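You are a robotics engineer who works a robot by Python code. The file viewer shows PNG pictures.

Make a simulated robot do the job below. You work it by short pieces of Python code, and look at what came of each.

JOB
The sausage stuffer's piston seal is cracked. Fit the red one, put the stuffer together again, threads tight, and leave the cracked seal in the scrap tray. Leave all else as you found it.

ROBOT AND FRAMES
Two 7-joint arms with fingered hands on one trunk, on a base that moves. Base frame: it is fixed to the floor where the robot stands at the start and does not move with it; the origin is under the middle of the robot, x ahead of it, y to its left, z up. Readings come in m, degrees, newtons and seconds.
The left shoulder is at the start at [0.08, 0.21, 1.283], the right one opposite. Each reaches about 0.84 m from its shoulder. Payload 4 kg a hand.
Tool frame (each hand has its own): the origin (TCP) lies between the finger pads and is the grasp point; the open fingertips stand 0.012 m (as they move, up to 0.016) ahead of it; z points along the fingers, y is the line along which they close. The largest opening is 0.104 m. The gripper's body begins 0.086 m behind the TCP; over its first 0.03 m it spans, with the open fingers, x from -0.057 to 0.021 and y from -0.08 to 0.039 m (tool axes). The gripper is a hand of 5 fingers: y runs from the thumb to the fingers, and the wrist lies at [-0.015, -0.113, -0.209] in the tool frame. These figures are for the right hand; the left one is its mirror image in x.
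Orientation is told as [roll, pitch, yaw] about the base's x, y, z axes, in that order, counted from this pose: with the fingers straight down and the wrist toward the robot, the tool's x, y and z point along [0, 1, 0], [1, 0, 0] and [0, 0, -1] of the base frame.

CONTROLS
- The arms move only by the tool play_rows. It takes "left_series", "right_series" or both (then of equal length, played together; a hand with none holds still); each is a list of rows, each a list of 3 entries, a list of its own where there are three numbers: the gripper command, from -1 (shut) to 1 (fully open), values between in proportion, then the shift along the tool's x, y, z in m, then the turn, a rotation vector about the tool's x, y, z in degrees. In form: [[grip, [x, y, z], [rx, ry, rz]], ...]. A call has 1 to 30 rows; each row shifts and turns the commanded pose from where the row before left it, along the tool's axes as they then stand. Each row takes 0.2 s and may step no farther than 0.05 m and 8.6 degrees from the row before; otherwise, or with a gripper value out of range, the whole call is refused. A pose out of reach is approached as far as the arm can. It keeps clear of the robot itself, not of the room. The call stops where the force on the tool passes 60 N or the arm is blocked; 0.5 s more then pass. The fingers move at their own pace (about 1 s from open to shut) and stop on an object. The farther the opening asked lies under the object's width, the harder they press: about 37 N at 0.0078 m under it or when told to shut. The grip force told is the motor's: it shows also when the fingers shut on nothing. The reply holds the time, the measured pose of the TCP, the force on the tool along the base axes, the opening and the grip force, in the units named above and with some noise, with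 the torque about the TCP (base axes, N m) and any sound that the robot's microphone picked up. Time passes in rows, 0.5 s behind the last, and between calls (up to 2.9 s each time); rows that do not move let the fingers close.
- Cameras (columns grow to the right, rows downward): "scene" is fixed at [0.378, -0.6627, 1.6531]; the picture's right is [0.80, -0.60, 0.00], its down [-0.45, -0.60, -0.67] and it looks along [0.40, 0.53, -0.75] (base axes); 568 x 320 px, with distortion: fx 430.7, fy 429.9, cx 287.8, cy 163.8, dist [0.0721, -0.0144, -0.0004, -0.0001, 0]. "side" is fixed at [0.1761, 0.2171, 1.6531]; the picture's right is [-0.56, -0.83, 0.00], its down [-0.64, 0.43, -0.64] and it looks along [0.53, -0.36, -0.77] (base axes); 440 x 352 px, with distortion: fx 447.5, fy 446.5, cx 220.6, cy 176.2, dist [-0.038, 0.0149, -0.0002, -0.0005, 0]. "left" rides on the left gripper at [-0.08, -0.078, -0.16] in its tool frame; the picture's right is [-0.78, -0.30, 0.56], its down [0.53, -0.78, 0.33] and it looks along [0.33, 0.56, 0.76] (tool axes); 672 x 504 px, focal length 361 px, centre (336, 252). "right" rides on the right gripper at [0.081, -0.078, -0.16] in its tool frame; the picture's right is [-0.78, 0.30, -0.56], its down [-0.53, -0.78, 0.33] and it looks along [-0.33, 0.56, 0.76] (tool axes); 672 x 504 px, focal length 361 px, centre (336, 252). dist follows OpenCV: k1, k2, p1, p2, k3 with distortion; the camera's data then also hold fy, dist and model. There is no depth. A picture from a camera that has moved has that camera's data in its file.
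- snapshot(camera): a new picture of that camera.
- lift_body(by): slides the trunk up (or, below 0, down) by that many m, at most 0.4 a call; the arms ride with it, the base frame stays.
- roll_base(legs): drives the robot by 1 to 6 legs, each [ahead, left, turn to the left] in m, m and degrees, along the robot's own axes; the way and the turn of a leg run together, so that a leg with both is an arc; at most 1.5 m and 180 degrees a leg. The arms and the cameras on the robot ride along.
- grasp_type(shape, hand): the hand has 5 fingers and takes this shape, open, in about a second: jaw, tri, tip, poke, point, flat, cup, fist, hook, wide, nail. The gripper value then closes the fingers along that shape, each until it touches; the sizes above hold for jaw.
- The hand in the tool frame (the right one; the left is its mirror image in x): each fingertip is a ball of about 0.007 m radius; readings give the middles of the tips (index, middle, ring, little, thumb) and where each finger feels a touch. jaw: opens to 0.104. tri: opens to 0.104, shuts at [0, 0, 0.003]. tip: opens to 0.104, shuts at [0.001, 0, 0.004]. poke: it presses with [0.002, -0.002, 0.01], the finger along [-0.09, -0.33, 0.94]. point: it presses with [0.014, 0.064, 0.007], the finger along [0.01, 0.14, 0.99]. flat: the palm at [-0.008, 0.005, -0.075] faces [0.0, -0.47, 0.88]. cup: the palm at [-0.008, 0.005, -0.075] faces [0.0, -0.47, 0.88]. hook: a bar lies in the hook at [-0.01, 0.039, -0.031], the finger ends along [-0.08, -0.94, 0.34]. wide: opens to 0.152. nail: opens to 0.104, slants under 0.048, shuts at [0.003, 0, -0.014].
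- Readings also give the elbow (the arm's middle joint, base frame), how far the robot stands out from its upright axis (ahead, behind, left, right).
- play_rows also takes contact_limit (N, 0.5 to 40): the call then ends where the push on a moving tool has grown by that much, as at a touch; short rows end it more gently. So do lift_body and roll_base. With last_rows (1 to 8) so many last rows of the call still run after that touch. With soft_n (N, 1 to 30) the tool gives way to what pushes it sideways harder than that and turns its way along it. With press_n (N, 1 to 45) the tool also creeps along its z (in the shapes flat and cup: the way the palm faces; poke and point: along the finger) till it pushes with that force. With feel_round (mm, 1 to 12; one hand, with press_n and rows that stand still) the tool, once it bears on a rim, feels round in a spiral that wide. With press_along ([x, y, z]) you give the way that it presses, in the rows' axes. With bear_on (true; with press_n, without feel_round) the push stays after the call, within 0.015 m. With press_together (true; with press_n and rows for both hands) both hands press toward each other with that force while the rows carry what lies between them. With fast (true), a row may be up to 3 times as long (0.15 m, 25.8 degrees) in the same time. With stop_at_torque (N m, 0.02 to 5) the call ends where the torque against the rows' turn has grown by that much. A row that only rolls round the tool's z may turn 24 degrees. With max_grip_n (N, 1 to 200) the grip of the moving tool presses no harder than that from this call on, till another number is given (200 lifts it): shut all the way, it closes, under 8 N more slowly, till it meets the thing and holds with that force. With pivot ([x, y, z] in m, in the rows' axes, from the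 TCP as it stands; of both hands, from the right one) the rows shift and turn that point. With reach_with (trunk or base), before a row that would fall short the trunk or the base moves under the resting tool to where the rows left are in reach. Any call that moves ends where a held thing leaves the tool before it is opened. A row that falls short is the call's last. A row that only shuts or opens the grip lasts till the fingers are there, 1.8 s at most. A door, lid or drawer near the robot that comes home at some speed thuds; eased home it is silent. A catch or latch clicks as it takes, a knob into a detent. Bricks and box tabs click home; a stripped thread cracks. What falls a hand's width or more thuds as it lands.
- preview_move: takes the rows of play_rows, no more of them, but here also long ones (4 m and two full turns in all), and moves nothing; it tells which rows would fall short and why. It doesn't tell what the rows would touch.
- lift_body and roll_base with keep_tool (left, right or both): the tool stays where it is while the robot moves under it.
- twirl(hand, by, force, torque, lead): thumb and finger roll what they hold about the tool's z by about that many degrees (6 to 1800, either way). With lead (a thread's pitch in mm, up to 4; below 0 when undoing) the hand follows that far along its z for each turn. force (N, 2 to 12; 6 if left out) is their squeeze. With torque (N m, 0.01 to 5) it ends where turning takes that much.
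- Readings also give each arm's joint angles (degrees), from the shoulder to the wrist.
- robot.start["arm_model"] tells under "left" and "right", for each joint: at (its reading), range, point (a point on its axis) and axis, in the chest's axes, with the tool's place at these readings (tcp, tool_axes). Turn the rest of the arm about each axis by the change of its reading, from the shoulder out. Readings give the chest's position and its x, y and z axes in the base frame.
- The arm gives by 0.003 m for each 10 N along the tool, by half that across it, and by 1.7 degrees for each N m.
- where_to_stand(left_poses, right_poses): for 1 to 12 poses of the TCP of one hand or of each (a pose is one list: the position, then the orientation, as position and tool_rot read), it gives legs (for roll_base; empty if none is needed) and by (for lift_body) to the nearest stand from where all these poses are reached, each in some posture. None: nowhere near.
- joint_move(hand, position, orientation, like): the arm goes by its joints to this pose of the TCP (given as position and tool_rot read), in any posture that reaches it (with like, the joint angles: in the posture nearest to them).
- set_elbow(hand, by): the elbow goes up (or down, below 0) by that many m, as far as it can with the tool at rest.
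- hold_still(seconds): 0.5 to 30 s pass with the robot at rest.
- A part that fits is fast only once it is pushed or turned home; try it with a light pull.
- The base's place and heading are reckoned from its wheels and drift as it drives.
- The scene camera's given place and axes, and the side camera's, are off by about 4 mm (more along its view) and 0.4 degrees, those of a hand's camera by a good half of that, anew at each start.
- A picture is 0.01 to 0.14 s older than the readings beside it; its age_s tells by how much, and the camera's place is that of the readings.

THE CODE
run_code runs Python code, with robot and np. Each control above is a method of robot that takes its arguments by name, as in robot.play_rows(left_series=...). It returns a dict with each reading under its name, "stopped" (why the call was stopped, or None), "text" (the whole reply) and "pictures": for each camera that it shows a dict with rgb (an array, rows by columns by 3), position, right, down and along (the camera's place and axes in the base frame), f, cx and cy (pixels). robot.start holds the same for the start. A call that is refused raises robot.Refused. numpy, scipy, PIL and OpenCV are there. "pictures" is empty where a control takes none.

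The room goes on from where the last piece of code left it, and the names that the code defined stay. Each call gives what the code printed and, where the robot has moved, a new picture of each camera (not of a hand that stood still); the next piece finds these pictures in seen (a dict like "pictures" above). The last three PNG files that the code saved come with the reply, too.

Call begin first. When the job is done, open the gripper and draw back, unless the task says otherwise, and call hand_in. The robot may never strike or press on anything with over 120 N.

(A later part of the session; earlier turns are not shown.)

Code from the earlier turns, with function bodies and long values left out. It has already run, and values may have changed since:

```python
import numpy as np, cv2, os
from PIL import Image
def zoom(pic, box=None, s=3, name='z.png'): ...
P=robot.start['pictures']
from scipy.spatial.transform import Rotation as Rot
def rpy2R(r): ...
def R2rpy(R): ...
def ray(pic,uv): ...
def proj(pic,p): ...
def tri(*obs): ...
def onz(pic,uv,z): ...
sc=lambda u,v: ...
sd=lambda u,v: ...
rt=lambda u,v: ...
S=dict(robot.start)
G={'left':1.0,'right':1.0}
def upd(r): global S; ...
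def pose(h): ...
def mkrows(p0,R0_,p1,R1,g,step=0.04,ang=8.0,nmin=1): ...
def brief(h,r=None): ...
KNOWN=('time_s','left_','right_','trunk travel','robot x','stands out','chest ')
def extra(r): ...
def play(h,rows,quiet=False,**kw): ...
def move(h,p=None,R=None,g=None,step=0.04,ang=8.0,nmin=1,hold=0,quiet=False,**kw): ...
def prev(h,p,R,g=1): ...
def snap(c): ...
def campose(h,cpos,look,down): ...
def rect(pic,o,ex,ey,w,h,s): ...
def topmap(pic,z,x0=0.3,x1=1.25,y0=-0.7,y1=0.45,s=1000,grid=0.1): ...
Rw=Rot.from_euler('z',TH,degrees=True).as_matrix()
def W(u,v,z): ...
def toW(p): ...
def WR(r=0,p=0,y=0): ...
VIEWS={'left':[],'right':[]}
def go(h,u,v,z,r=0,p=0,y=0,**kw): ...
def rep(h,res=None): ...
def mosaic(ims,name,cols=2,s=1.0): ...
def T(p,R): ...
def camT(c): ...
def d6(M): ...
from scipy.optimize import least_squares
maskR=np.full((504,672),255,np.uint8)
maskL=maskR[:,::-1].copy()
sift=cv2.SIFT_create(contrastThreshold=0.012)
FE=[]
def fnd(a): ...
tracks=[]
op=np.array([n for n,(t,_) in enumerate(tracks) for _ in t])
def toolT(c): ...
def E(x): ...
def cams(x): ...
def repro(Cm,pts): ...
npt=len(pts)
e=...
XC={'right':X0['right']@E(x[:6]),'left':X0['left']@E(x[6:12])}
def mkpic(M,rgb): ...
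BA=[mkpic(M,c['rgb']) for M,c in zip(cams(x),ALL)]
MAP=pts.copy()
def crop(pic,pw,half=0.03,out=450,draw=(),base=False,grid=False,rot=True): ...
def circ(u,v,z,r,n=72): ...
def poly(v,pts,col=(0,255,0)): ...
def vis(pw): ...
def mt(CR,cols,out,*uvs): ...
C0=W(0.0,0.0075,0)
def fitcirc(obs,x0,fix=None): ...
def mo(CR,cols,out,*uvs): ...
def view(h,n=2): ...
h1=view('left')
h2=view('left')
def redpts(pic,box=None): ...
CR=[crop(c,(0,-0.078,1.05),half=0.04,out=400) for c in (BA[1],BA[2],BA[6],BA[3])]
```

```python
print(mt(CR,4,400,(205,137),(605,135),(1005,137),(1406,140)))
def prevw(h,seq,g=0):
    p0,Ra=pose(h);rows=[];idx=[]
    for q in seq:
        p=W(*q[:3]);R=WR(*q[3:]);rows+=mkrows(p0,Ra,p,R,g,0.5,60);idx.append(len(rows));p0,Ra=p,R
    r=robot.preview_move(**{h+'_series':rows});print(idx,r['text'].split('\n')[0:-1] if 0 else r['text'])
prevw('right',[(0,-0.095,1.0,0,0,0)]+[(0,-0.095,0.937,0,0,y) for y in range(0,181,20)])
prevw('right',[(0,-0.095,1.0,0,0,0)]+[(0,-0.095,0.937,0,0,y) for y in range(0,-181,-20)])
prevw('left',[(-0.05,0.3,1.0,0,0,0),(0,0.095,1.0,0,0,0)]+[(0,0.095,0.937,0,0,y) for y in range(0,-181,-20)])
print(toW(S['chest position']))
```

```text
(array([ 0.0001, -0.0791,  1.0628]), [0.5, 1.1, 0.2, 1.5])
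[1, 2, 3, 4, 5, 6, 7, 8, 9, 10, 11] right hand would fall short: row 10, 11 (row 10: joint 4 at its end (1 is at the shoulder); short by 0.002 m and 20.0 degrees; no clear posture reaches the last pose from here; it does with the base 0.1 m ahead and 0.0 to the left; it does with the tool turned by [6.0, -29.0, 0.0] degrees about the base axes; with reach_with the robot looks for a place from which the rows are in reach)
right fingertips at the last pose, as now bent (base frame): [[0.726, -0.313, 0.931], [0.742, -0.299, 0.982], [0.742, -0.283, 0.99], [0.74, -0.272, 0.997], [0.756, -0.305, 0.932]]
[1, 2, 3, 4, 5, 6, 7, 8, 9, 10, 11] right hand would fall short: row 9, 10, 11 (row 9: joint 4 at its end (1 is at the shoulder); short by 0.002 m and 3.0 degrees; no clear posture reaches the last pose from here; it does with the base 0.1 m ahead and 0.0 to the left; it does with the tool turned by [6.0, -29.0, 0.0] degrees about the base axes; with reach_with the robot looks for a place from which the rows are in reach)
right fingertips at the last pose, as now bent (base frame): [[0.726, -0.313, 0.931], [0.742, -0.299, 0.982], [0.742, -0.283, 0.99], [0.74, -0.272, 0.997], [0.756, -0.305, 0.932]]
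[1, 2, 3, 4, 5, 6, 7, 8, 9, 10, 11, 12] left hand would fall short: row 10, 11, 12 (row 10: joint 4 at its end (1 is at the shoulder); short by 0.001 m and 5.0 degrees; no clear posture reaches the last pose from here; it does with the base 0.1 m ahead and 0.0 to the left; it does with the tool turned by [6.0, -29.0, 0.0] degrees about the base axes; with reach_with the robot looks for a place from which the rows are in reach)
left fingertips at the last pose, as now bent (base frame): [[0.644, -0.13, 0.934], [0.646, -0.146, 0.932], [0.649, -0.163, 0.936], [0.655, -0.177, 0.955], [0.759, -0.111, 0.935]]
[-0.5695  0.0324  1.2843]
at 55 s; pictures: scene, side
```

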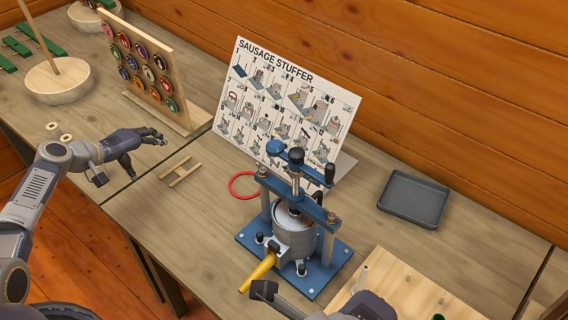

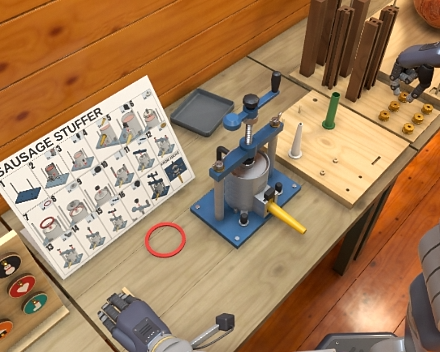

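```python
def TW(): return T(C0,Rw)
def picW(c):
    M=np.linalg.inv(TW())@camT(c);o=dict(c);o.update(position=M[:3,3],right=M[:3,0],down=M[:3,1],along=M[:3,2]);return o
BAW=[picW(c) for c in BA];MAPW=(MAP-C0)@Rw
FIX={k:picW(P[k]) for k in ('scene','side')}
MD=np.array([FE[i][1][k] for t,_ in tracks for i,k in t]);MP=op.copy()
okp=np.array([np.median(e[op==n])<0.5 for n in range(npt)])
okp&=~((abs(MAPW[:,0])<0.07)&(abs(MAPW[:,1])<0.13)&(MAPW[:,2]>0.84))
okp&=~(np.hypot(MAPW[:,0]-0.0545,MAPW[:,1]-0.226)<0.06)
def circ(u,v,z,r,n=72):
    t=np.linspace(0,2*np.pi,n+1);return np.stack([u+r*np.cos(t),v+r*np.sin(t),z+0*t],1)
_crop=crop
def crop(pic,pw,**kw): return _crop(pic,pw,base=True,**kw)
def mt(CR,cols,out,*uvs): return tri(*mo(CR,cols,out,*uvs))
def localize(c,gate=6,sp_=0.7,sr=0.2):
    h=c['hand'];g=cv2.cvtColor(c['rgb'],cv2.COLOR_RGB2GRAY)
    k,d=sift.detectAndCompute(g,maskR if h=='right' else maskL);uv=np.array([x.pt for x in k])-0.25
    pr=proj(c,MAPW);front=(MAPW-c['position'])@c['along']>0.05
    A=[];B=[]
    for n in np.where(okp&front&(pr[:,0]>0)&(pr[:,0]<672)&(pr[:,1]>0)&(pr[:,1]<504))[0]:
        near=np.where(np.linalg.norm(uv-pr[n],axis=1)<gate)[0]
        if not len(near): continue
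        D=np.linalg.norm(d[near][:,None]-MD[MP==n][None],axis=2).min(1)
        if D.min()<230: A.append(MAPW[n]);B.append(uv[near[D.argmin()]])
    A=np.array(A);B=np.array(B)
    if len(A)<8: return c['tool'],len(A),None
    x=np.zeros(6);w=np.ones(len(A))*0.5;s6=np.array([sp_]*3+[sr]*3)
    rp=lambda x:proj(mkpic(c['tool']@E(x)@XC[h],None),A)-B
    for it in range(8):
        x=least_squares(lambda x:np.r_[(rp(x)*w[:,None]).ravel(),x/s6],x).x
        er=np.linalg.norm(rp(x),axis=1);w=1/0.45/(1+(er/(2.0 if it<2 else 0.7))**2)
    return c['tool']@E(x),int((er<1).sum()),x
def view(h,n=2,loc=True,verbose=True,**kw):
    a=[snap(h) for i in range(n)]
    c=dict(a[-1]);c['hand']=h;c['tp'],c['tR']=pose(h)
    TT_=np.linalg.inv(TW())@toolT(c);rgb=np.mean([x['rgb'] for x in a],0).round().astype(np.uint8)
    o=mkpic(TT_@XC[h],rgb);o['tool']=TT_;o['hand']=h;o['read']=TT_
    if loc:
        Tn,nn,x=localize(o,**kw)
        o.update(mkpic(Tn@XC[h],rgb));o['tool']=Tn
        if verbose: print('  loc',h,'n',nn,'tool W',Tn[:3,3].round(4),'rpy',R2rpy(Tn[:3,:3]).round(2),'corr mm',((Tn[:3,3]-TT_[:3,3])*1000).round(1))
    return o
go('left',-0.20,0.28,1.0,0,0,0);a=view('left')
go('right',-0.20,-0.25,1.0,0,0,0);a=view('right')
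r=upd(robot.roll_base(legs=[[0.075,0,0]]));print(S['stopped'],S['robot x, y, heading'],S['stands out']);extra(r)
LV=[]
for h,qs in (('right',[(-0.14,-0.17,0.95,0,0,35),(-0.14,-0.14,0.93,0,-10,20),(-0.12,-0.20,0.95,0,0,0)]),('left',[(-0.14,0.17,0.95,0,0,-35),(-0.12,0.20,0.95,0,0,0),(-0.10,0.26,0.95,0,0,0)])):
    for q in qs: go(h,*q);LV.append(view(h,gate=12,sp_=4,sr=0.4))
```

```text
left t 56.6 W [-0.2021  0.28    0.9995] rpy [ 0.3 -0.1  0.2] F [ 0.4  1.1 -0.1] M [0.   0.01 0.  ] gap 0.1037 gf 0.1 stop None
   >> left joints allow a turn about the tool's z of: [230.0, -50.0]
  loc left n 181 tool W [-0.2015  0.279   1.0003] rpy [ 0.32 -0.1   0.18] corr mm [ 0.6 -0.2  0.1]
right t 57.5 W [-0.1998 -0.2497  1.0001] rpy [-0.1  0.3 -0.1] F [-0.3 -0.1  0. ] M [ 0.04 -0.05  0.01] gap 0.0166 gf 0.1 stop None
   >> right joints allow a turn about the tool's z of: [50.0, -220.0]
  loc right n 33 tool W [-0.1993 -0.2503  1.0001] rpy [-0.09  0.29  0.07] corr mm [ 0.   0.5 -0.1]
None [0.227, -0.2853, 11.8] [0.446, 0.27, 0.309, 0.345]
right t 60.7 W [-0.1402 -0.1702  0.9494] rpy [-0.1  0.2 35.4] F [-0.1  0.4 -0.3] M [0.03 0.   0.  ] gap 0.0166 gf 0.1 stop None
   >> right joints allow a turn about the tool's z of: [150.0, -210.0]
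  loc right n 37 tool W [-0.1397 -0.1703  0.9488] rpy [-0.22  0.22 35.36] corr mm [0.2 0.2 0.2]
right t 61.9 W [-0.1397 -0.1401  0.9301] rpy [  0.2 -10.1  19.8] F [ 0.7 -0.4  0.4] M [ 0.03 -0.01 -0.02] gap 0.0166 gf 0.0 stop None
   >> right joints allow a turn about the tool's z of: [50.0, -280.0]
  loc right n 33 tool W [-0.1388 -0.1402  0.9299] rpy [  0.26 -10.09  19.91] corr mm [ 0.4  0.1 -0.5]
right t 63.2 W [-0.1194 -0.1998  0.9498] rpy [ 0.1 -0.2 -0.3] F [ 0.  -0.8  1.1] M [ 0.02 -0.01  0.04] gap 0.0166 gf 0.1 stop None
   >> right joints allow a turn about the tool's z of: [100.0, -230.0]
  loc right n 27 tool W [-0.1184 -0.1995  0.9498] rpy [-0.05 -0.17 -0.29] corr mm [ 0.7  0.1 -0.4]
left t 65.0 W [-0.1388  0.1687  0.9506] rpy [ -0.1  -0.1 -35.2] F [ 0.2  0.3 -0.6] M [0.01 0.04 0.01] gap 0.1037 gf 0.0 stop None
   >> left joints allow a turn about the tool's z of: [50.0, -80.0]
  loc left n 137 tool W [-0.1395  0.1681  0.9506] rpy [ -0.09  -0.18 -35.24] corr mm [-0.7  0.2  0.3]
left t 66.8 W [-0.119   0.1998  0.9502] rpy [ 0.1 -0.1  0. ] F [ 0.6 -0.4 -0.5] M [ 0.01 -0.    0.01] gap 0.1037 gf 0.1 stop None
   >> left joints allow a turn about the tool's z of: [240.0, -50.0]
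  loc left n 280 tool W [-0.1206  0.2     0.9497] rpy [ 0.07 -0.19  0.03] corr mm [-0.3  0.7 -0.9]
left t 67.8 W [-0.1024  0.258   0.9516] rpy [ 0.1 -0.2 -0.1] F [-1.   0.6  0.4] M [-0.04 -0.03  0.  ] gap 0.1037 gf 0.2 stop None
   >> left joints allow a turn about the tool's z of: [230.0, -70.0]
  loc left n 204 tool W [-0.1022  0.2595  0.9505] rpy [ 0.02 -0.15 -0.04] corr mm [ 0.2  1.  -0.6]
at 68 s; pictures: scene, right, left, side
```

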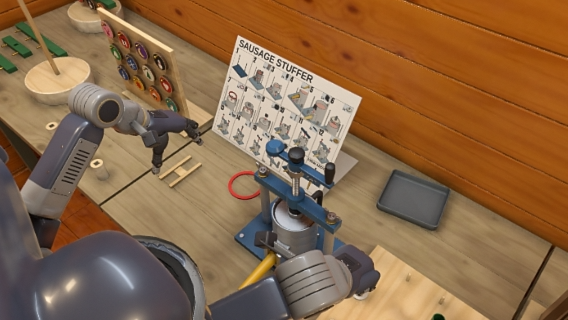

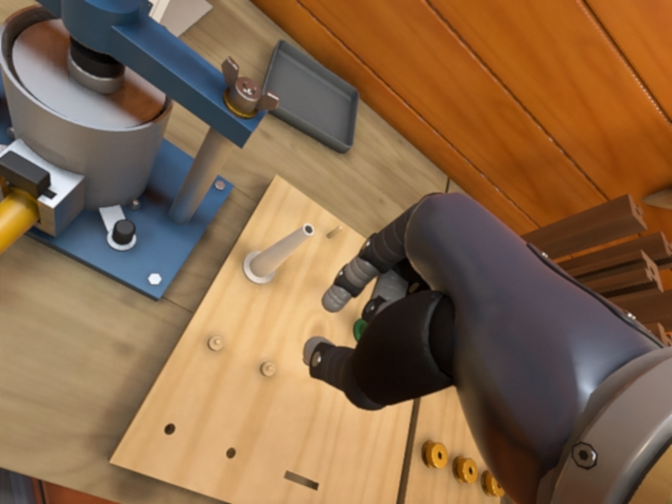

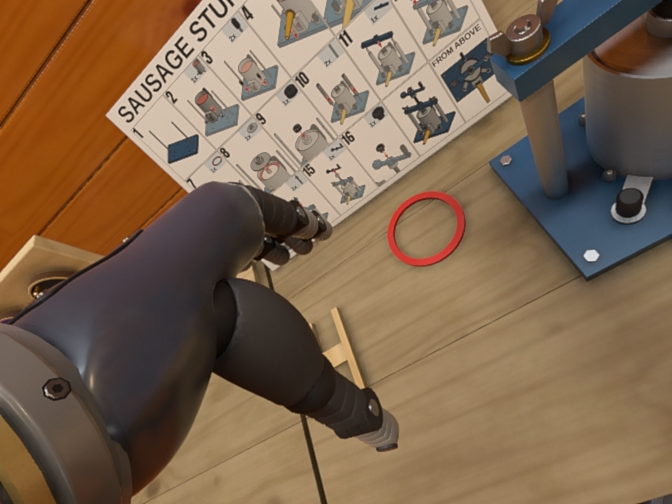

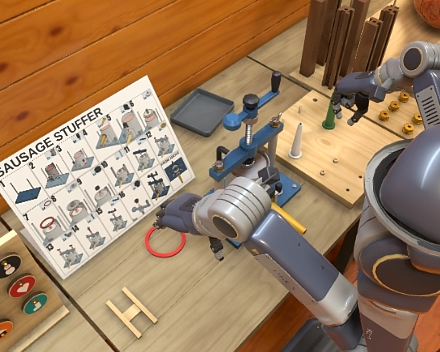

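```python
def gv(gap): return float(np.clip(gap/0.104*2-1,-1,1))
go('left',-0.14,0.33,1.0,0,0,0)
go('right',-0.10,-0.18,1.12,0,0,0,g=gv(0.045))
go('right',0.0,-0.079,1.12,0,0,0)
a=view('right')
go('right',0.0,-0.079,1.066,0,0,0,step=0.02,contact_limit=8)
b=view('right')
mosaic([crop(c,(0,-0.079,1.063),half=0.05,out=600,draw=[circ(0,-0.079,1.063,0.01)]) for c in (a,b)],'a.png')
```

```text
left t 68.9 W [-0.1399  0.3318  0.998 ] rpy [-0.2  0.3 -0.1] F [-0.4  0.3 -0.1] M [-0.   -0.01  0.02] gap 0.1037 gf 0.2 stop None
   >> left joints allow a turn about the tool's z of: [220.0, -60.0]
right t 70.8 W [-0.1016 -0.18    1.1191] rpy [-0.1 -0.2 -0.2] F [ 0.1 -0.  -0.8] M [-0.01 -0.04  0.01] gap 0.0444 gf 0.1 stop None
   >> right joints allow a turn about the tool's z of: [60.0, -190.0]
right t 72.3 W [-0.001  -0.0792  1.1214] rpy [-0.   0.2  0.3] F [ 0.2 -0.1 -0.1] M [0.01 0.02 0.02] gap 0.0447 gf 0.0 stop None
   >> right joints allow a turn about the tool's z of: [130.0, -200.0]
  loc right n 99 tool W [ 0.0001 -0.0791  1.1214] rpy [-0.03  0.08  0.26] corr mm [ 0.4 -0.4 -0.7]
right t 75.1 W [ 0.0011 -0.0789  1.0651] rpy [-0.1  0.2  0.3] F [ 0.8 -0.6 -1. ] M [ 0.02 -0.02 -0.02] gap 0.0447 gf 0.1 stop None
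   >> right joints allow a turn about the tool's z of: [120.0, -210.0]
  loc right n 87 tool W [ 0.0016 -0.0789  1.065 ] rpy [-0.05  0.11  0.25] corr mm [ 0.5 -0.3  0.1]
at 75 s; pictures: scene, right, left, side, a.png
```

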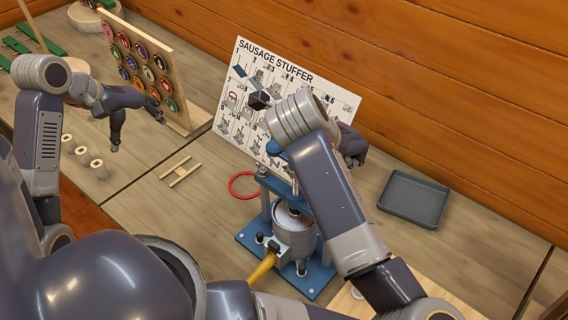

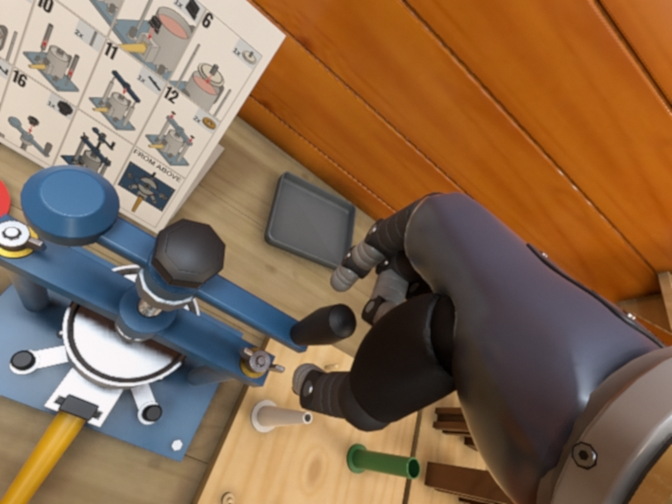

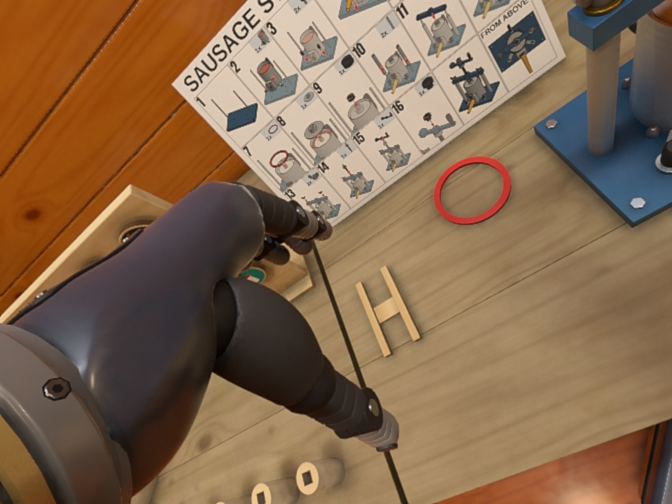

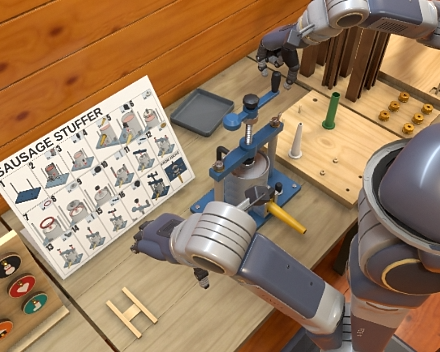

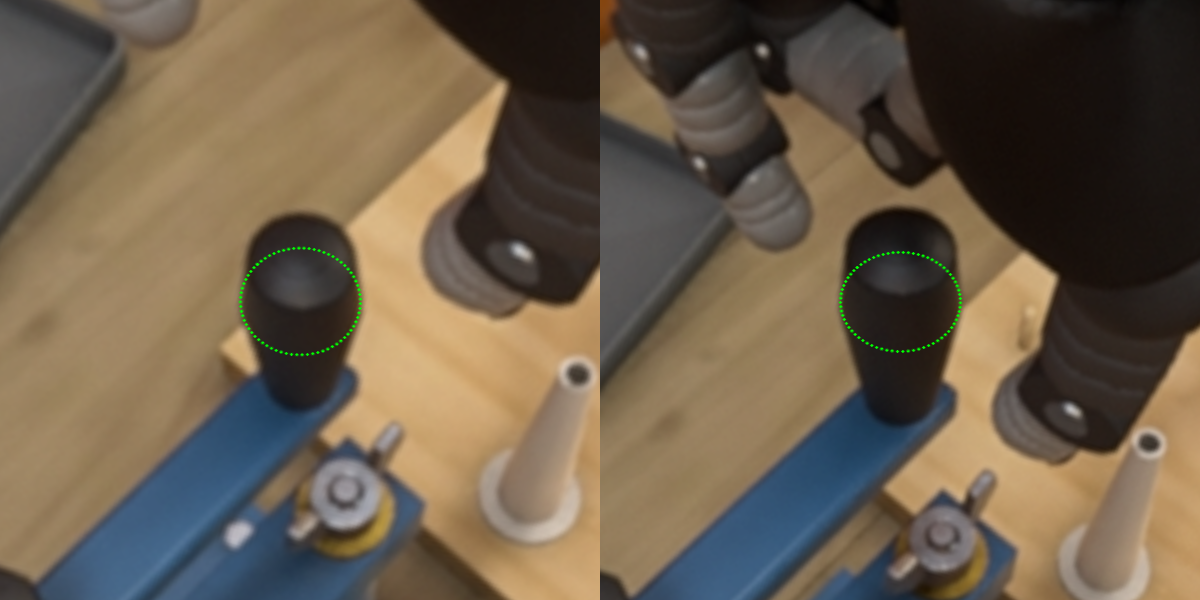

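```python
def poseW(h):
    p,R=pose(h);return Rw.T@(p-C0),Rw.T@R
def FW(h,mean=False): return Rw.T@np.array(S[h+'_mean force'] if mean else S[h+'_wrist_force'])
def MW(h): return Rw.T@np.array(S[h+'_moment'])
def grip(h,g,n=2,**kw):
    r=play(h,[[g,[0,0,0],[0,0,0]]]*n,quiet=True,**kw);rep(h,r);return r
def arcrows(h,deg,axis=None,dz=0,per=8,g=None):
    p,R=poseW(h);n=int(np.ceil(abs(deg)/per-1e-9));g=G[h] if g is None else g
    Rz=Rot.from_euler('z',deg/n,degrees=True).as_matrix()
    a=p.copy() if axis is None else np.array([axis[0],axis[1],p[2]])
    dp=Rz@(p-a)+a-p+[0,0,dz/n]
    return [[g,[float(x) for x in R.T@dp],[float(x) for x in R.T@np.array([0,0,deg/n])]]]*n
def turn(h,deg,axis=None,dz=0,per=8,hold=0,**kw):
    r=play(h,arcrows(h,deg,axis,dz,per)+[[G[h],[0,0,0],[0,0,0]]]*hold,quiet=True,**kw);rep(h,r);return r
def shift(h,d,n=1,hold=2,g=None,**kw):
    p,R=poseW(h);g=G[h] if g is None else g
    r=play(h,[[g,[float(x) for x in R.T@np.array(d)/n],[0,0,0]]]*n+[[g,[0,0,0],[0,0,0]]]*hold,quiet=True,**kw);rep(h,r);return r
CRANK0=b
shift('right',[-0.001,0,0])
grip('right',-1,max_grip_n=20)
print(S['right_fingertips'])
for i in range(6):
    turn('right',1.5,(0,0),per=1.5,hold=2)
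    if np.linalg.norm(FW('right'))>25: break
```

```text
right t 75.8 W [ 0.001  -0.0788  1.0652] rpy [-0.1  0.2  0.3] F [-0.1 -0.1 -0.2] M [ 0.01  0.01 -0.01] gap 0.0447 gf 0.0 stop None
   >> right joints allow a turn about the tool's z of: [120.0, -210.0]
right t 78.9 W [ 0.0009 -0.0787  1.0651] rpy [-0.1  0.2  0.3] F [1.8 0.9 0.3] M [ 0.03 -0.02  0.02] gap 0.0133 gf 13.9 stop None
   >> right_touch: [[-0.0004, 0.0072, 0.0036], -, -, -, [0.0, -0.0118, 0.0021]]
   >> right joints allow a turn about the tool's z of: [120.0, -210.0]
[[0.0017, 0.0122, 0.0039], [-0.0087, -0.0021, -0.0591], [-0.025, -0.0039, -0.0664], [-0.037, -0.0067, -0.0709], [0.0002, -0.018, 0.0032]]
right t 79.6 W [ 0.0033 -0.0774  1.0647] rpy [-0.1  0.2  1.3] F [-1.2  0.7  0.1] M [-0.02 -0.07 -0.02] gap 0.0123 gf 19.6 stop None
   >> right_touch: [[0.0009, 0.0081, 0.0037], -, -, -, [-0.0004, -0.0139, 0.0019]]
   >> right joints allow a turn about the tool's z of: [140.0, -210.0]
right t 80.4 W [ 0.0032 -0.0784  1.0634] rpy [-0.1  0.2  2.7] F [-1.9  0.   0.1] M [ 0.01 -0.01 -0.05] gap 0.0123 gf 20.4 stop None
   >> right_touch: [[0.0008, 0.0069, 0.0039], -, -, -, [0.0002, -0.0131, 0.0018]]
   >> right joints allow a turn about the tool's z of: [130.0, -210.0]
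right t 81.0 W [ 0.0054 -0.0797  1.0645] rpy [-0.1  0.2  4.5] F [-1.   1.3  0.5] M [-0.02 -0.03 -0.02] gap 0.0123 gf 19.9 stop None
   >> right_touch: [[0.0007, 0.0077, 0.0034], -, -, -, [0.0, -0.0128, 0.0024]]
   >> right joints allow a turn about the tool's z of: [130.0, -200.0]
right t 81.7 W [ 0.0089 -0.0785  1.0643] rpy [-0.1  0.2  5.9] F [-2.1  0.7 -0.2] M [-0.01 -0.02 -0.02] gap 0.0122 gf 19.9 stop None
   >> right_touch: [[0.0009, 0.0073, 0.0035], -, -, -, [-0.0001, -0.0128, 0.0021]]
   >> right joints allow a turn about the tool's z of: [130.0, -200.0]
right t 82.4 W [ 0.0116 -0.0778  1.0654] rpy [-0.2  0.1  7.4] F [-2.  -0.1 -0.5] M [ 0.01 -0.07 -0.03] gap 0.0122 gf 19.6 stop None
   >> right_touch: [[-0.0002, 0.0081, 0.0039], -, -, -, [0.0, -0.0131, 0.0027]]
   >> right joints allow a turn about the tool's z of: [140.0, -200.0]
right t 83.2 W [ 0.0138 -0.0767  1.0648] rpy [-0.1  0.3  8.9] F [-1.2  0.3  0. ] M [ 0.    0.   -0.02] gap 0.0132 gf 10.2 stop None
   >> right_touch: [[-0.0005, 0.0064, 0.0036], -, -, -, [-0.0002, -0.0137, 0.0023]]
   >> right joints allow a turn about the tool's z of: [140.0, -200.0]
at 83 s; pictures: scene, right, side
```

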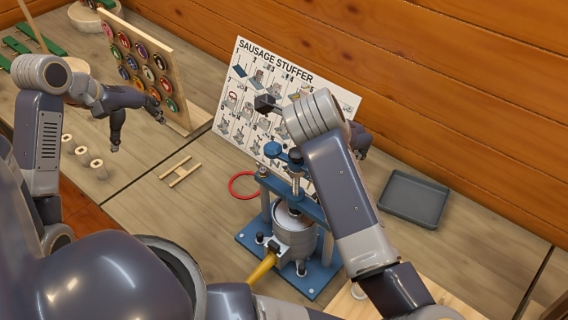

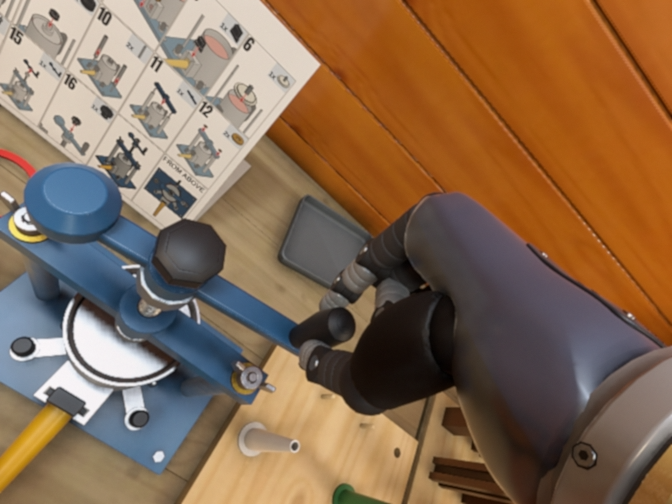

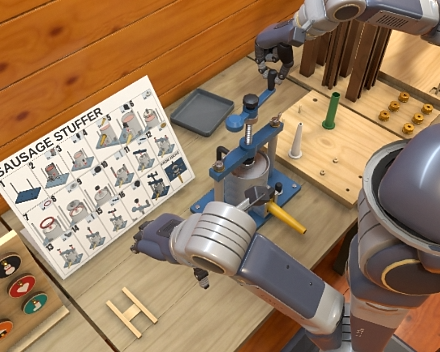

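```python
turn('right',81,(0,0),dz=0.0008,per=6,hold=2,contact_limit=15)
a=view('right')
grip('right',gv(0.045))
shift('right',[0,0,0.05],n=2)
b=view('right')
```

```text
right t 88.3 W [0.0754 0.0005 1.0648] rpy [-0.2  0.2 89.9] F [-0.9 -1.3 -3. ] M [ 0.    0.   -0.03] gap 0.0121 gf 20.0 stop None
   >> right_touch: [[-0.0004, 0.0069, 0.0037], -, -, -, [-0.0007, -0.0125, 0.0018]]
   >> right joints allow a turn about the tool's z of: [200.0, -50.0]
  loc right n 20 tool W [0.0756 0.0009 1.0653] rpy [-0.28  0.13 89.92] corr mm [ 0.1 -0.1  0.1]
right t 90.2 W [0.0758 0.0016 1.0676] rpy [-0.2  0.2 90. ] F [ 0.1 -0.5 -0.5] M [-0.01  0.    0.  ] gap 0.0441 gf 0.1 stop None
   >> right joints allow a turn about the tool's z of: [200.0, -50.0]
right t 91.2 W [0.0748 0.0007 1.1173] rpy [-0.1  0.2 89.9] F [-0.1  0.9 -0.2] M [0.   0.01 0.  ] gap 0.0441 gf 0.1 stop None
   >> right joints allow a turn about the tool's z of: [190.0, -50.0]
  loc right n 29 tool W [0.0753 0.0012 1.1176] rpy [-0.11  0.16 89.92] corr mm [-0.2  0.1 -0.3]
at 91 s; pictures: scene, right, side
```

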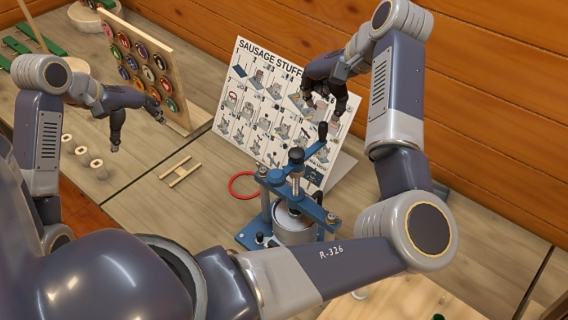

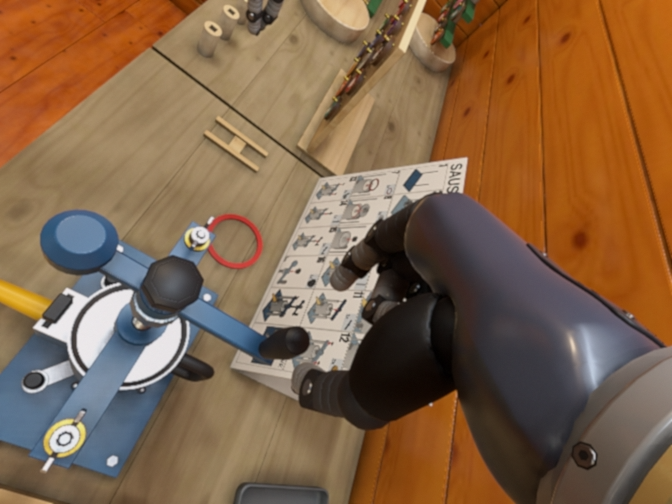

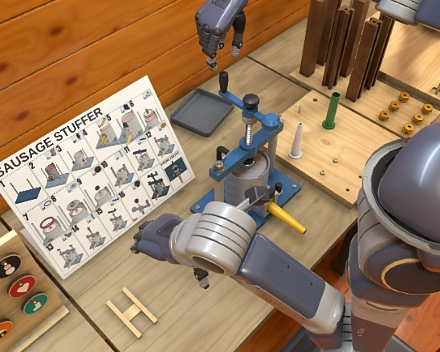

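```python
go('right',0.0,-0.11,1.12,0,0,0,g=gv(0.04))
go('right',-0.001,-0.095,0.965,0,0,0,contact_limit=8)
a=view('right')
CR=[crop(a,(0,-0.095,0.935),half=0.04,out=800,draw=[circ(-0.0008,-0.095,0.937,0.0088),circ(-0.0008,-0.095,0.9247,0.012)])]
mosaic(CR,'a.png',1)
```

```text
right t 94.2 W [ 0.0021 -0.1108  1.1192] rpy [ 0.1 -0.4  0. ] F [ 0.1 -0.  -0.5] M [0.02 0.04 0.05] gap 0.0381 gf 0.1 stop None
   >> right joints allow a turn about the tool's z of: [130.0, -200.0]
right t 101.2 W [-0.0033 -0.0942  0.9646] rpy [-0.2  0.   0.2] F [ 0.1  0.2 -0.3] M [-0.03 -0.03 -0.01] gap 0.0381 gf 0.0 stop None
   >> right joints allow a turn about the tool's z of: [120.0, -210.0]
  loc right n 18 tool W [-0.0021 -0.0943  0.9652] rpy [-0.23 -0.    0.14] corr mm [ 0.4 -0.1 -0.3]
at 101 s; pictures: scene, right, side, a.png
```

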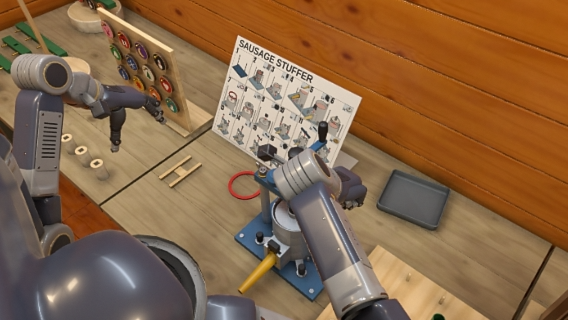

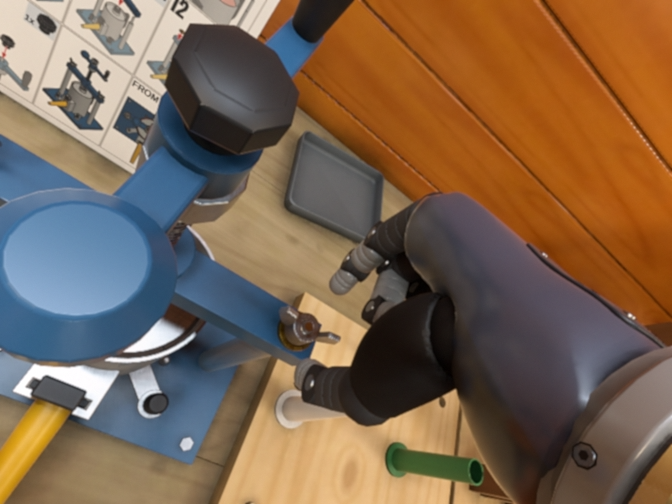

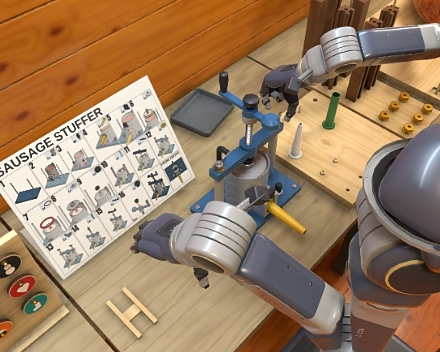

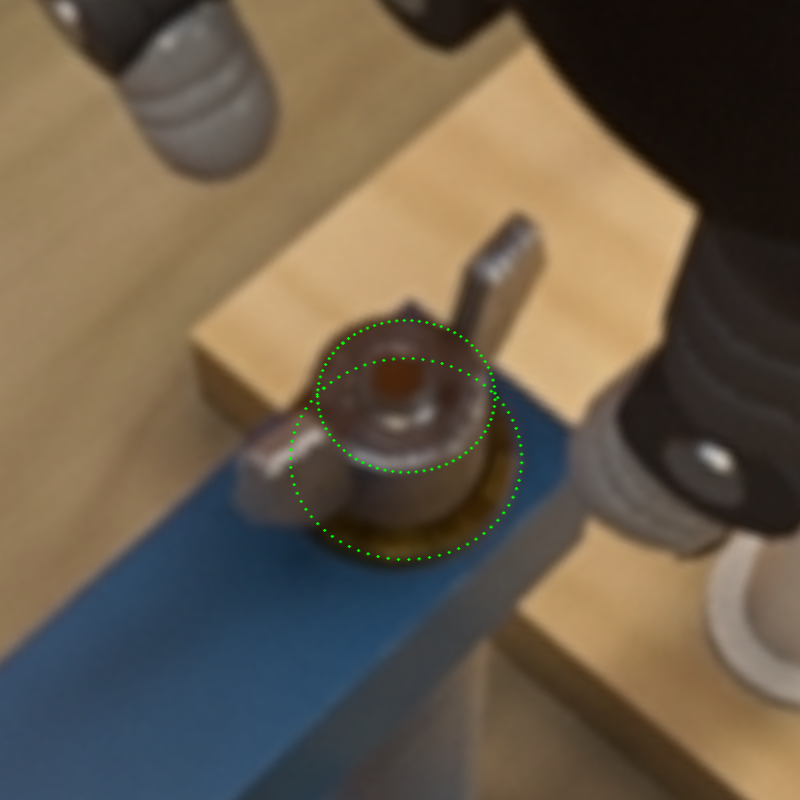

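```python
qs=[(-0.14,-0.17,0.95,0,0,35),(-0.16,-0.14,0.93,0,-25,20),(-0.17,-0.10,0.88,0,-35,0),(-0.20,-0.06,0.90,0,-10,-10),(-0.18,-0.04,0.93,15,0,-30),(-0.16,-0.12,0.98,-15,0,10),(-0.20,-0.27,1.02,0,0,0)]
C0old=np.array([0.723,-0.224,0]);V=VIEWS['right']
tru=[camT(BA[k])@np.linalg.inv(XC['right']) for k in range(8)]
def chain(x):
    cmd=tru[0]@E(x);o=[]
    for k in range(8):
        if k: cmd=cmd@np.linalg.inv(T(V[k-1]['tp'],V[k-1]['tR']))@T(C0old+Rw@np.array(qs[k-1][:3]),WR(*qs[k-1][3:]))
        o.append(d6(np.linalg.inv(cmd)@tru[k]))
    return np.array(o)
xx=least_squares(lambda x:(chain(x)*[1,1,1,4,4,4]).ravel(),np.zeros(6)).x
print(chain(xx).round(2),chain(xx).std(0))
print(np.array([d6(np.linalg.inv(tru[k])@T(V[k]['tp'],V[k]['tR'])) for k in range(8)]).std(0))
```

```text
[[-0.17  0.66  1.7   0.09  0.1  -0.08]
 [ 0.35  0.49 -0.1   0.11 -0.23  0.17]
 [-0.3   0.69  0.32  0.01  0.07 -0.16]
 [-0.87  0.03  0.09  0.17  0.12 -0.04]
 [ 1.15 -0.33 -0.2   0.06  0.09  0.21]
 [-0.3  -0.07  0.21 -0.03 -0.2  -0.13]
 [ 0.2  -0.54 -0.79 -0.31  0.08 -0.1 ]
 [-0.83 -0.81 -1.07 -0.09  0.04  0.27]] [0.6186 0.5257 0.7802 0.139  0.131  0.1633]
[0.49   0.5705 0.4511 0.039  0.0715 0.0737]
at 101 s; pictures: none, as the robot has not moved
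```

```python
def measT(h,r=None):
    p,R=pose(h);M=T(p,R)
    if r is not None and h in r.get('pictures',{}):
        c=dict(r['pictures'][h]);c['hand']=h;c['tp']=p;M=toolT(c)
    return np.linalg.inv(TW())@M
CMD={h:measT(h) for h in ('left','right')}
def blend(A,B,k):
    d=d6(np.linalg.inv(A)@B);return A@E(d*k)
def play(h,rows,quiet=True,**kw):
    r=None
    for i in range(0,len(rows),30):
        ch=rows[i:i+30]
        r=upd(robot.play_rows(**{h+'_series':ch},**kw))
        G[h]=ch[-1][0];M=CMD[h].copy()
        for g,d,w in ch: M=M@E(np.r_[np.array(d)*1000,w])
        m=measT(h,r);dd=d6(np.linalg.inv(M)@m)
        moved=any(np.any(np.abs(x[1])>0) or np.any(np.abs(x[2])>0) for x in ch)
        if r['stopped'] or any(k in kw for k in ('soft_n','press_n','reach_with','pivot')): CMD[h]=m
        elif np.linalg.norm(S[h+'_wrist_force'])<3 and np.linalg.norm(dd[:3])>3: CMD[h]=m
        elif np.linalg.norm(S[h+'_wrist_force'])<3 and moved: CMD[h]=blend(M,m,0.25)
        else: CMD[h]=M
        if r['stopped']: break
    return r
def WR0(r=0,p=0,y=0): return rpy2R([r,p,y])
def goT(h,M,g=None,step=0.04,ang=8.0,nmin=1,hold=2,show=True,**kw):
    g=G[h] if g is None else g
    rows=mkrows(CMD[h][:3,3],CMD[h][:3,:3],M[:3,3],M[:3,:3],g,step,ang,nmin)+[[g,[0,0,0],[0,0,0]]]*hold
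    r=play(h,rows,**kw)
    if show: rep(h,r)
    return r
def go(h,u,v,z,r=0,p=0,y=0,**kw): return goT(h,T([u,v,z],WR0(r,p,y)),**kw)
def poseW(h): return CMD[h][:3,3].copy(),CMD[h][:3,:3].copy()
def extra(r):
    for l in r['text'].split('\n'):
        if 'joints allow' in l: continue
        if l.strip() and (not l.startswith(KNOWN) or 'touch' in l.split(':')[0]): print('   >>',l)
def shape(h,s):
    r=upd(robot.grasp_type(shape=s,hand=h));G[h]=1.0;return r
CMD['right']=blend(CMD['right'],a['tool'],0.7)
NR=np.array([-0.0004,-0.0948])
go('right',NR[0],NR[1],0.9375,0,0,0,g=gv(0.032),step=0.01,contact_limit=6)
a=view('right')
grip('right',-1,n=4,max_grip_n=30);print(S['right_fingertips'])
b=view('right')
mosaic([crop(c,(0,-0.095,0.935),half=0.04,out=700) for c in (a,b)],'a.png',2)
```

```text
right t 102.9 W [-0.0014 -0.0944  0.9368] rpy [-0.2  0.   0.2] F [ 0.1 -0.2 -0.4] M [ 0.01  0.01 -0.01] gap 0.031 gf 0.0 stop None
  loc right n 10 tool W [-0.     -0.0949  0.9369] rpy [-0.2   0.01  0.15] corr mm [-0.  -0.1 -0.2]
right t 105.0 W [-0.0018 -0.0931  0.936 ] rpy [-0.1  0.   0.3] F [-1.1  3.   0.2] M [-0.   -0.06  0.  ] gap 0.0114 gf 30.2 stop None
   >> right_touch: [[-0.001, 0.0107, 0.0057], -, -, -, [0.0001, -0.0066, 0.0017]]
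[[0.0005, 0.0127, 0.0042], [-0.008, -0.0028, -0.057], [-0.0254, -0.0059, -0.0639], [-0.0359, -0.0068, -0.0694], [0.002, -0.0112, 0.0026]]
  loc right n 13 tool W [-0.0009 -0.0931  0.9361] rpy [-0.11 -0.13  0.25] corr mm [ 0.3  0.3 -0.1]
at 105 s; pictures: scene, right, side, a.png
```

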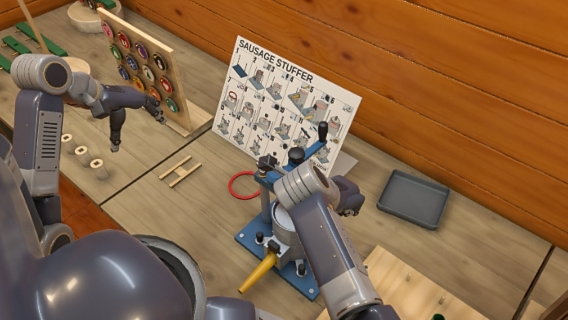

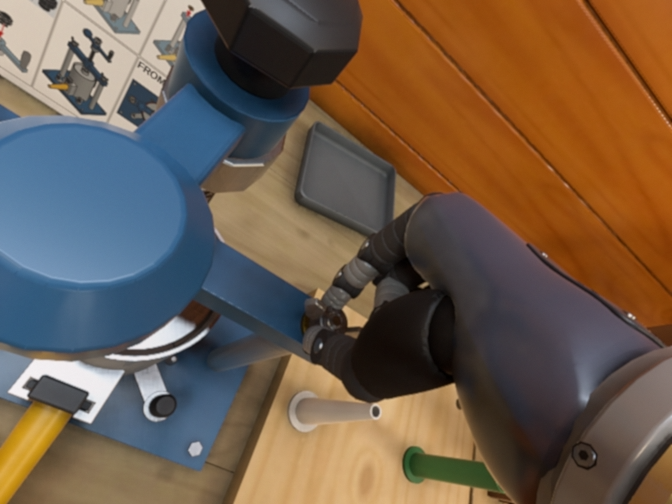

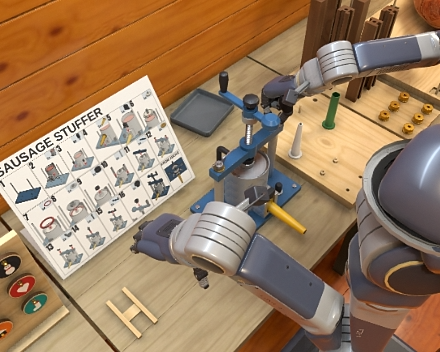

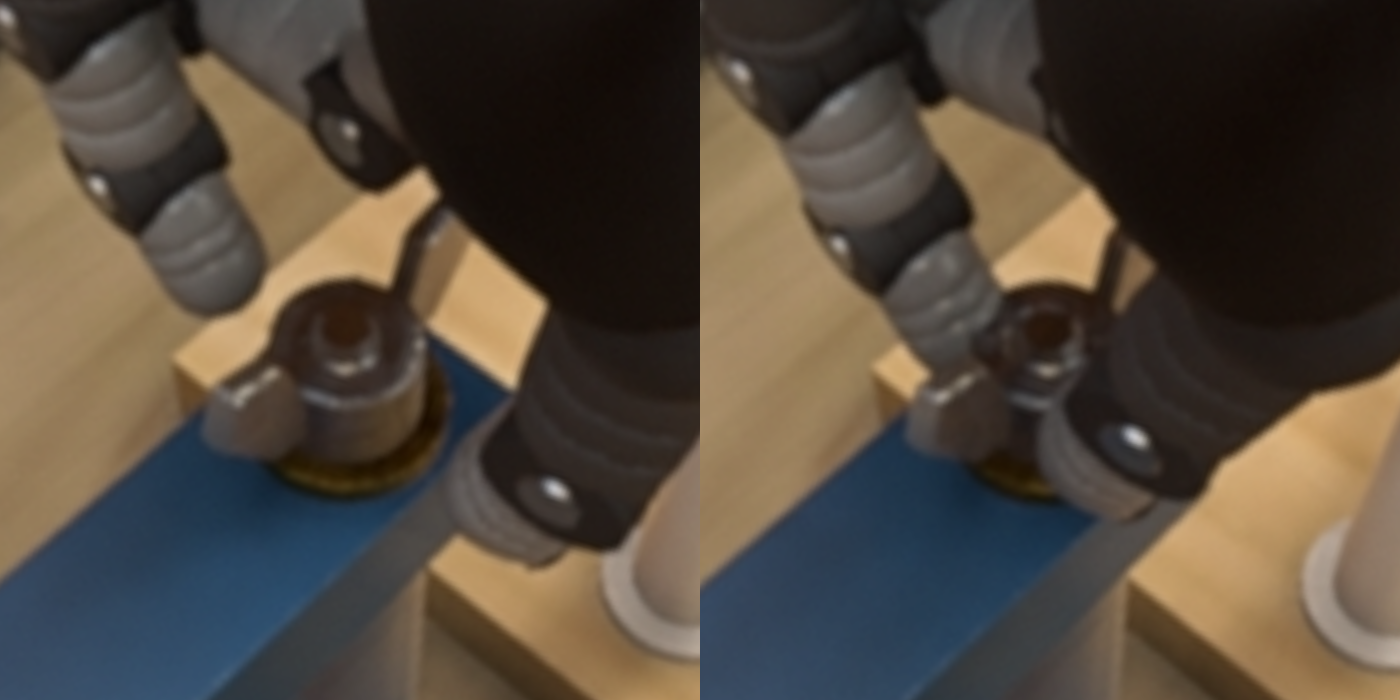

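```python
def tlog(h,total,stepdeg,axis=None,dz=0,lim=1.0,flim=20):
    n=int(round(abs(total)/stepdeg))
    for i in range(n):
        r=play(h,arcrows(h,total/n,axis,dz/n,8)+[[G[h],[0,0,0],[0,0,0]]])
        m=measT(h,r)
        print('  yaw %.1f'%R2rpy(m[:3,:3])[2],'p',m[:3,3].round(4),'F',FW(h).round(1),'Mz %.2f'%MW(h)[2],'gap',S[h+'_finger_gap'],'gf',S[h+'_gripper_force'],S['stopped'] or '',[l for l in r['text'].split('\n') if 'sound' in l.lower() or 'heard' in l.lower()] or '')
        if r['stopped'] or abs(MW(h)[2])>lim or np.linalg.norm(FW(h))>flim: break
    return r
r=tlog('right',48,4,NR,dz=0.0002)
extra(r)
b=view('right');mosaic([crop(b,(0,-0.095,0.935),half=0.04,out=700)],'a.png',1)
```

```text
yaw 3.9 p [-0.0015 -0.0935  0.936 ] F [-1.9  2.7  0.4] Mz 0.01 gap 0.0113 gf 29.9  
  yaw 7.9 p [-0.0014 -0.0921  0.9356] F [0.  5.3 0.2] Mz -0.03 gap 0.0109 gf 30.5  
  yaw 11.9 p [-0.0014 -0.0917  0.9355] F [-0.9  6.1  0.8] Mz -0.09 gap 0.0108 gf 30.8  
  yaw 15.9 p [-0.0016 -0.0909  0.9372] F [-1.5  7.1 -0.8] Mz -0.14 gap 0.011 gf 30.4  
  yaw 20.4 p [-0.0022 -0.0876  0.9373] F [-2.4 11.2 -0.8] Mz 0.05 gap 0.0086 gf 29.8  
  yaw 24.4 p [-0.0022 -0.0881  0.9373] F [-0.7 10.1 -0.4] Mz 0.08 gap 0.0086 gf 29.9  
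  yaw 28.4 p [-0.002 -0.088  0.936] F [ 0.  10.6 -0.2] Mz 0.04 gap 0.0093 gf 30.0  
  yaw 32.4 p [-0.0017 -0.0883  0.9359] F [ 0.3 11.2 -0.5] Mz 0.00 gap 0.0092 gf 29.9  
  yaw 36.2 p [-0.0012 -0.0879  0.9365] F [-0.4 11.  -0.4] Mz -0.06 gap 0.0093 gf 29.9  
  yaw 40.1 p [-0.0016 -0.088   0.9365] F [-0.4 11.4 -0.2] Mz -0.09 gap 0.0092 gf 29.9  
  yaw 44.2 p [-0.0024 -0.0888  0.9356] F [-1.4  9.5 -0.8] Mz -0.07 gap 0.0092 gf 30.2  
  yaw 48.2 p [-0.0028 -0.0888  0.9356] F [-2.6  9.1 -0.1] Mz -0.06 gap 0.0094 gf 29.9  
   >> right_touch: [[0.0029, 0.004, 0.0015], -, -, -, [0.0052, -0.001, 0.0008]]
  loc right n 42 tool W [-0.0024 -0.0891  0.9363] rpy [ 0.54 -0.36 48.16] corr mm [-0.4 -0.6  0.4]
at 113 s; pictures: scene, right, side, a.png
```

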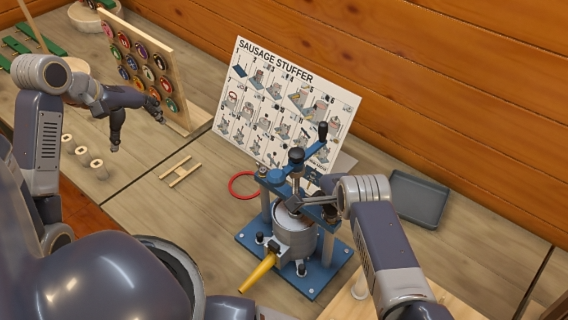

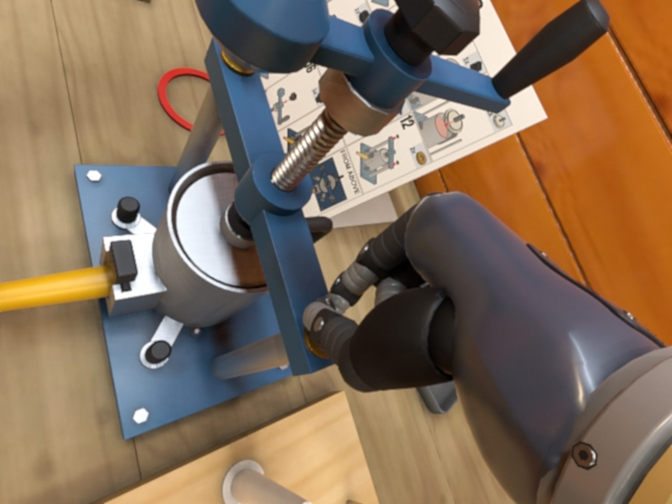

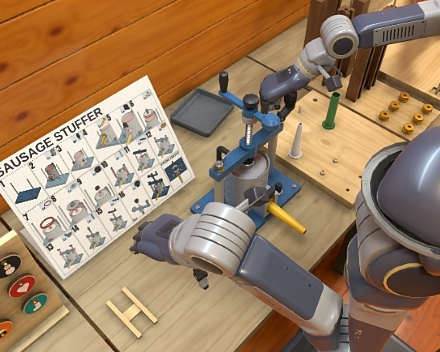

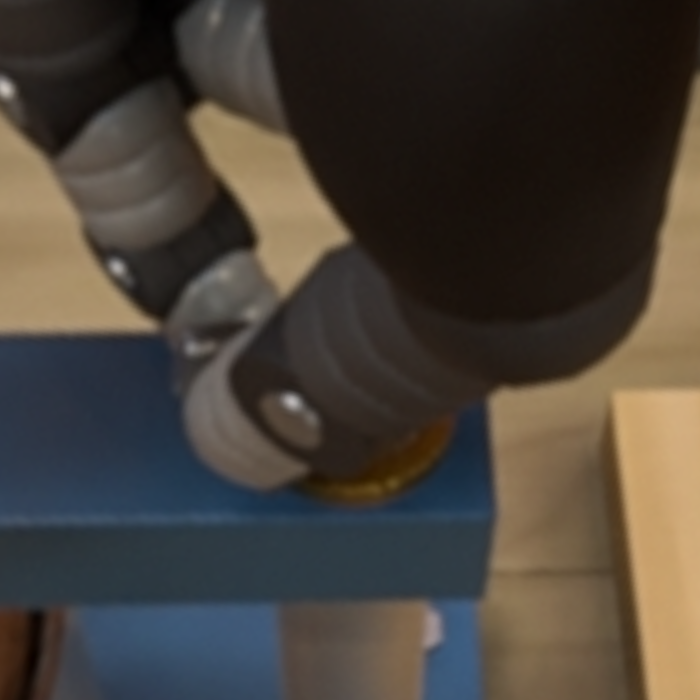

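```python
print(CMD['right'][:3,3],S['right_fingertips'])
grip('right',gv(0.052),n=3)
b=view('right');mosaic([crop(b,(0,-0.095,0.935),half=0.04,out=700)],'a.png',1)
def topv(pic,c,z,half=0.03,out=500):
    s=out/2/half;im=rect(pic,np.array([c[0]+half,c[1]+half,z]),np.array([0,-1.,0]),np.array([-1.,0,0]),2*half,2*half,s)
    return im
Image.fromarray(topv(b,NR,0.947)).save('b.png')
```

```text
[-0.0006 -0.0949  0.9375] [[0.0018, 0.0072, 0.002], [-0.0078, -0.0018, -0.0583], [-0.0248, -0.0042, -0.0653], [-0.0376, -0.0046, -0.0702], [0.0075, -0.001, -0.0014]]
right t 115.7 W [-0.0039 -0.0882  0.9372] rpy [ 0.9 -0.5 48.1] F [-0.9 -0.2 -0.1] M [ 0.    0.02 -0.02] gap 0.0524 gf 0.1 stop None
  loc right n 46 tool W [-0.0034 -0.0879  0.9371] rpy [ 0.82 -0.4  48.1 ] corr mm [-0.  -0.  -0.2]
at 116 s; pictures: scene, right, side, a.png, b.png
```

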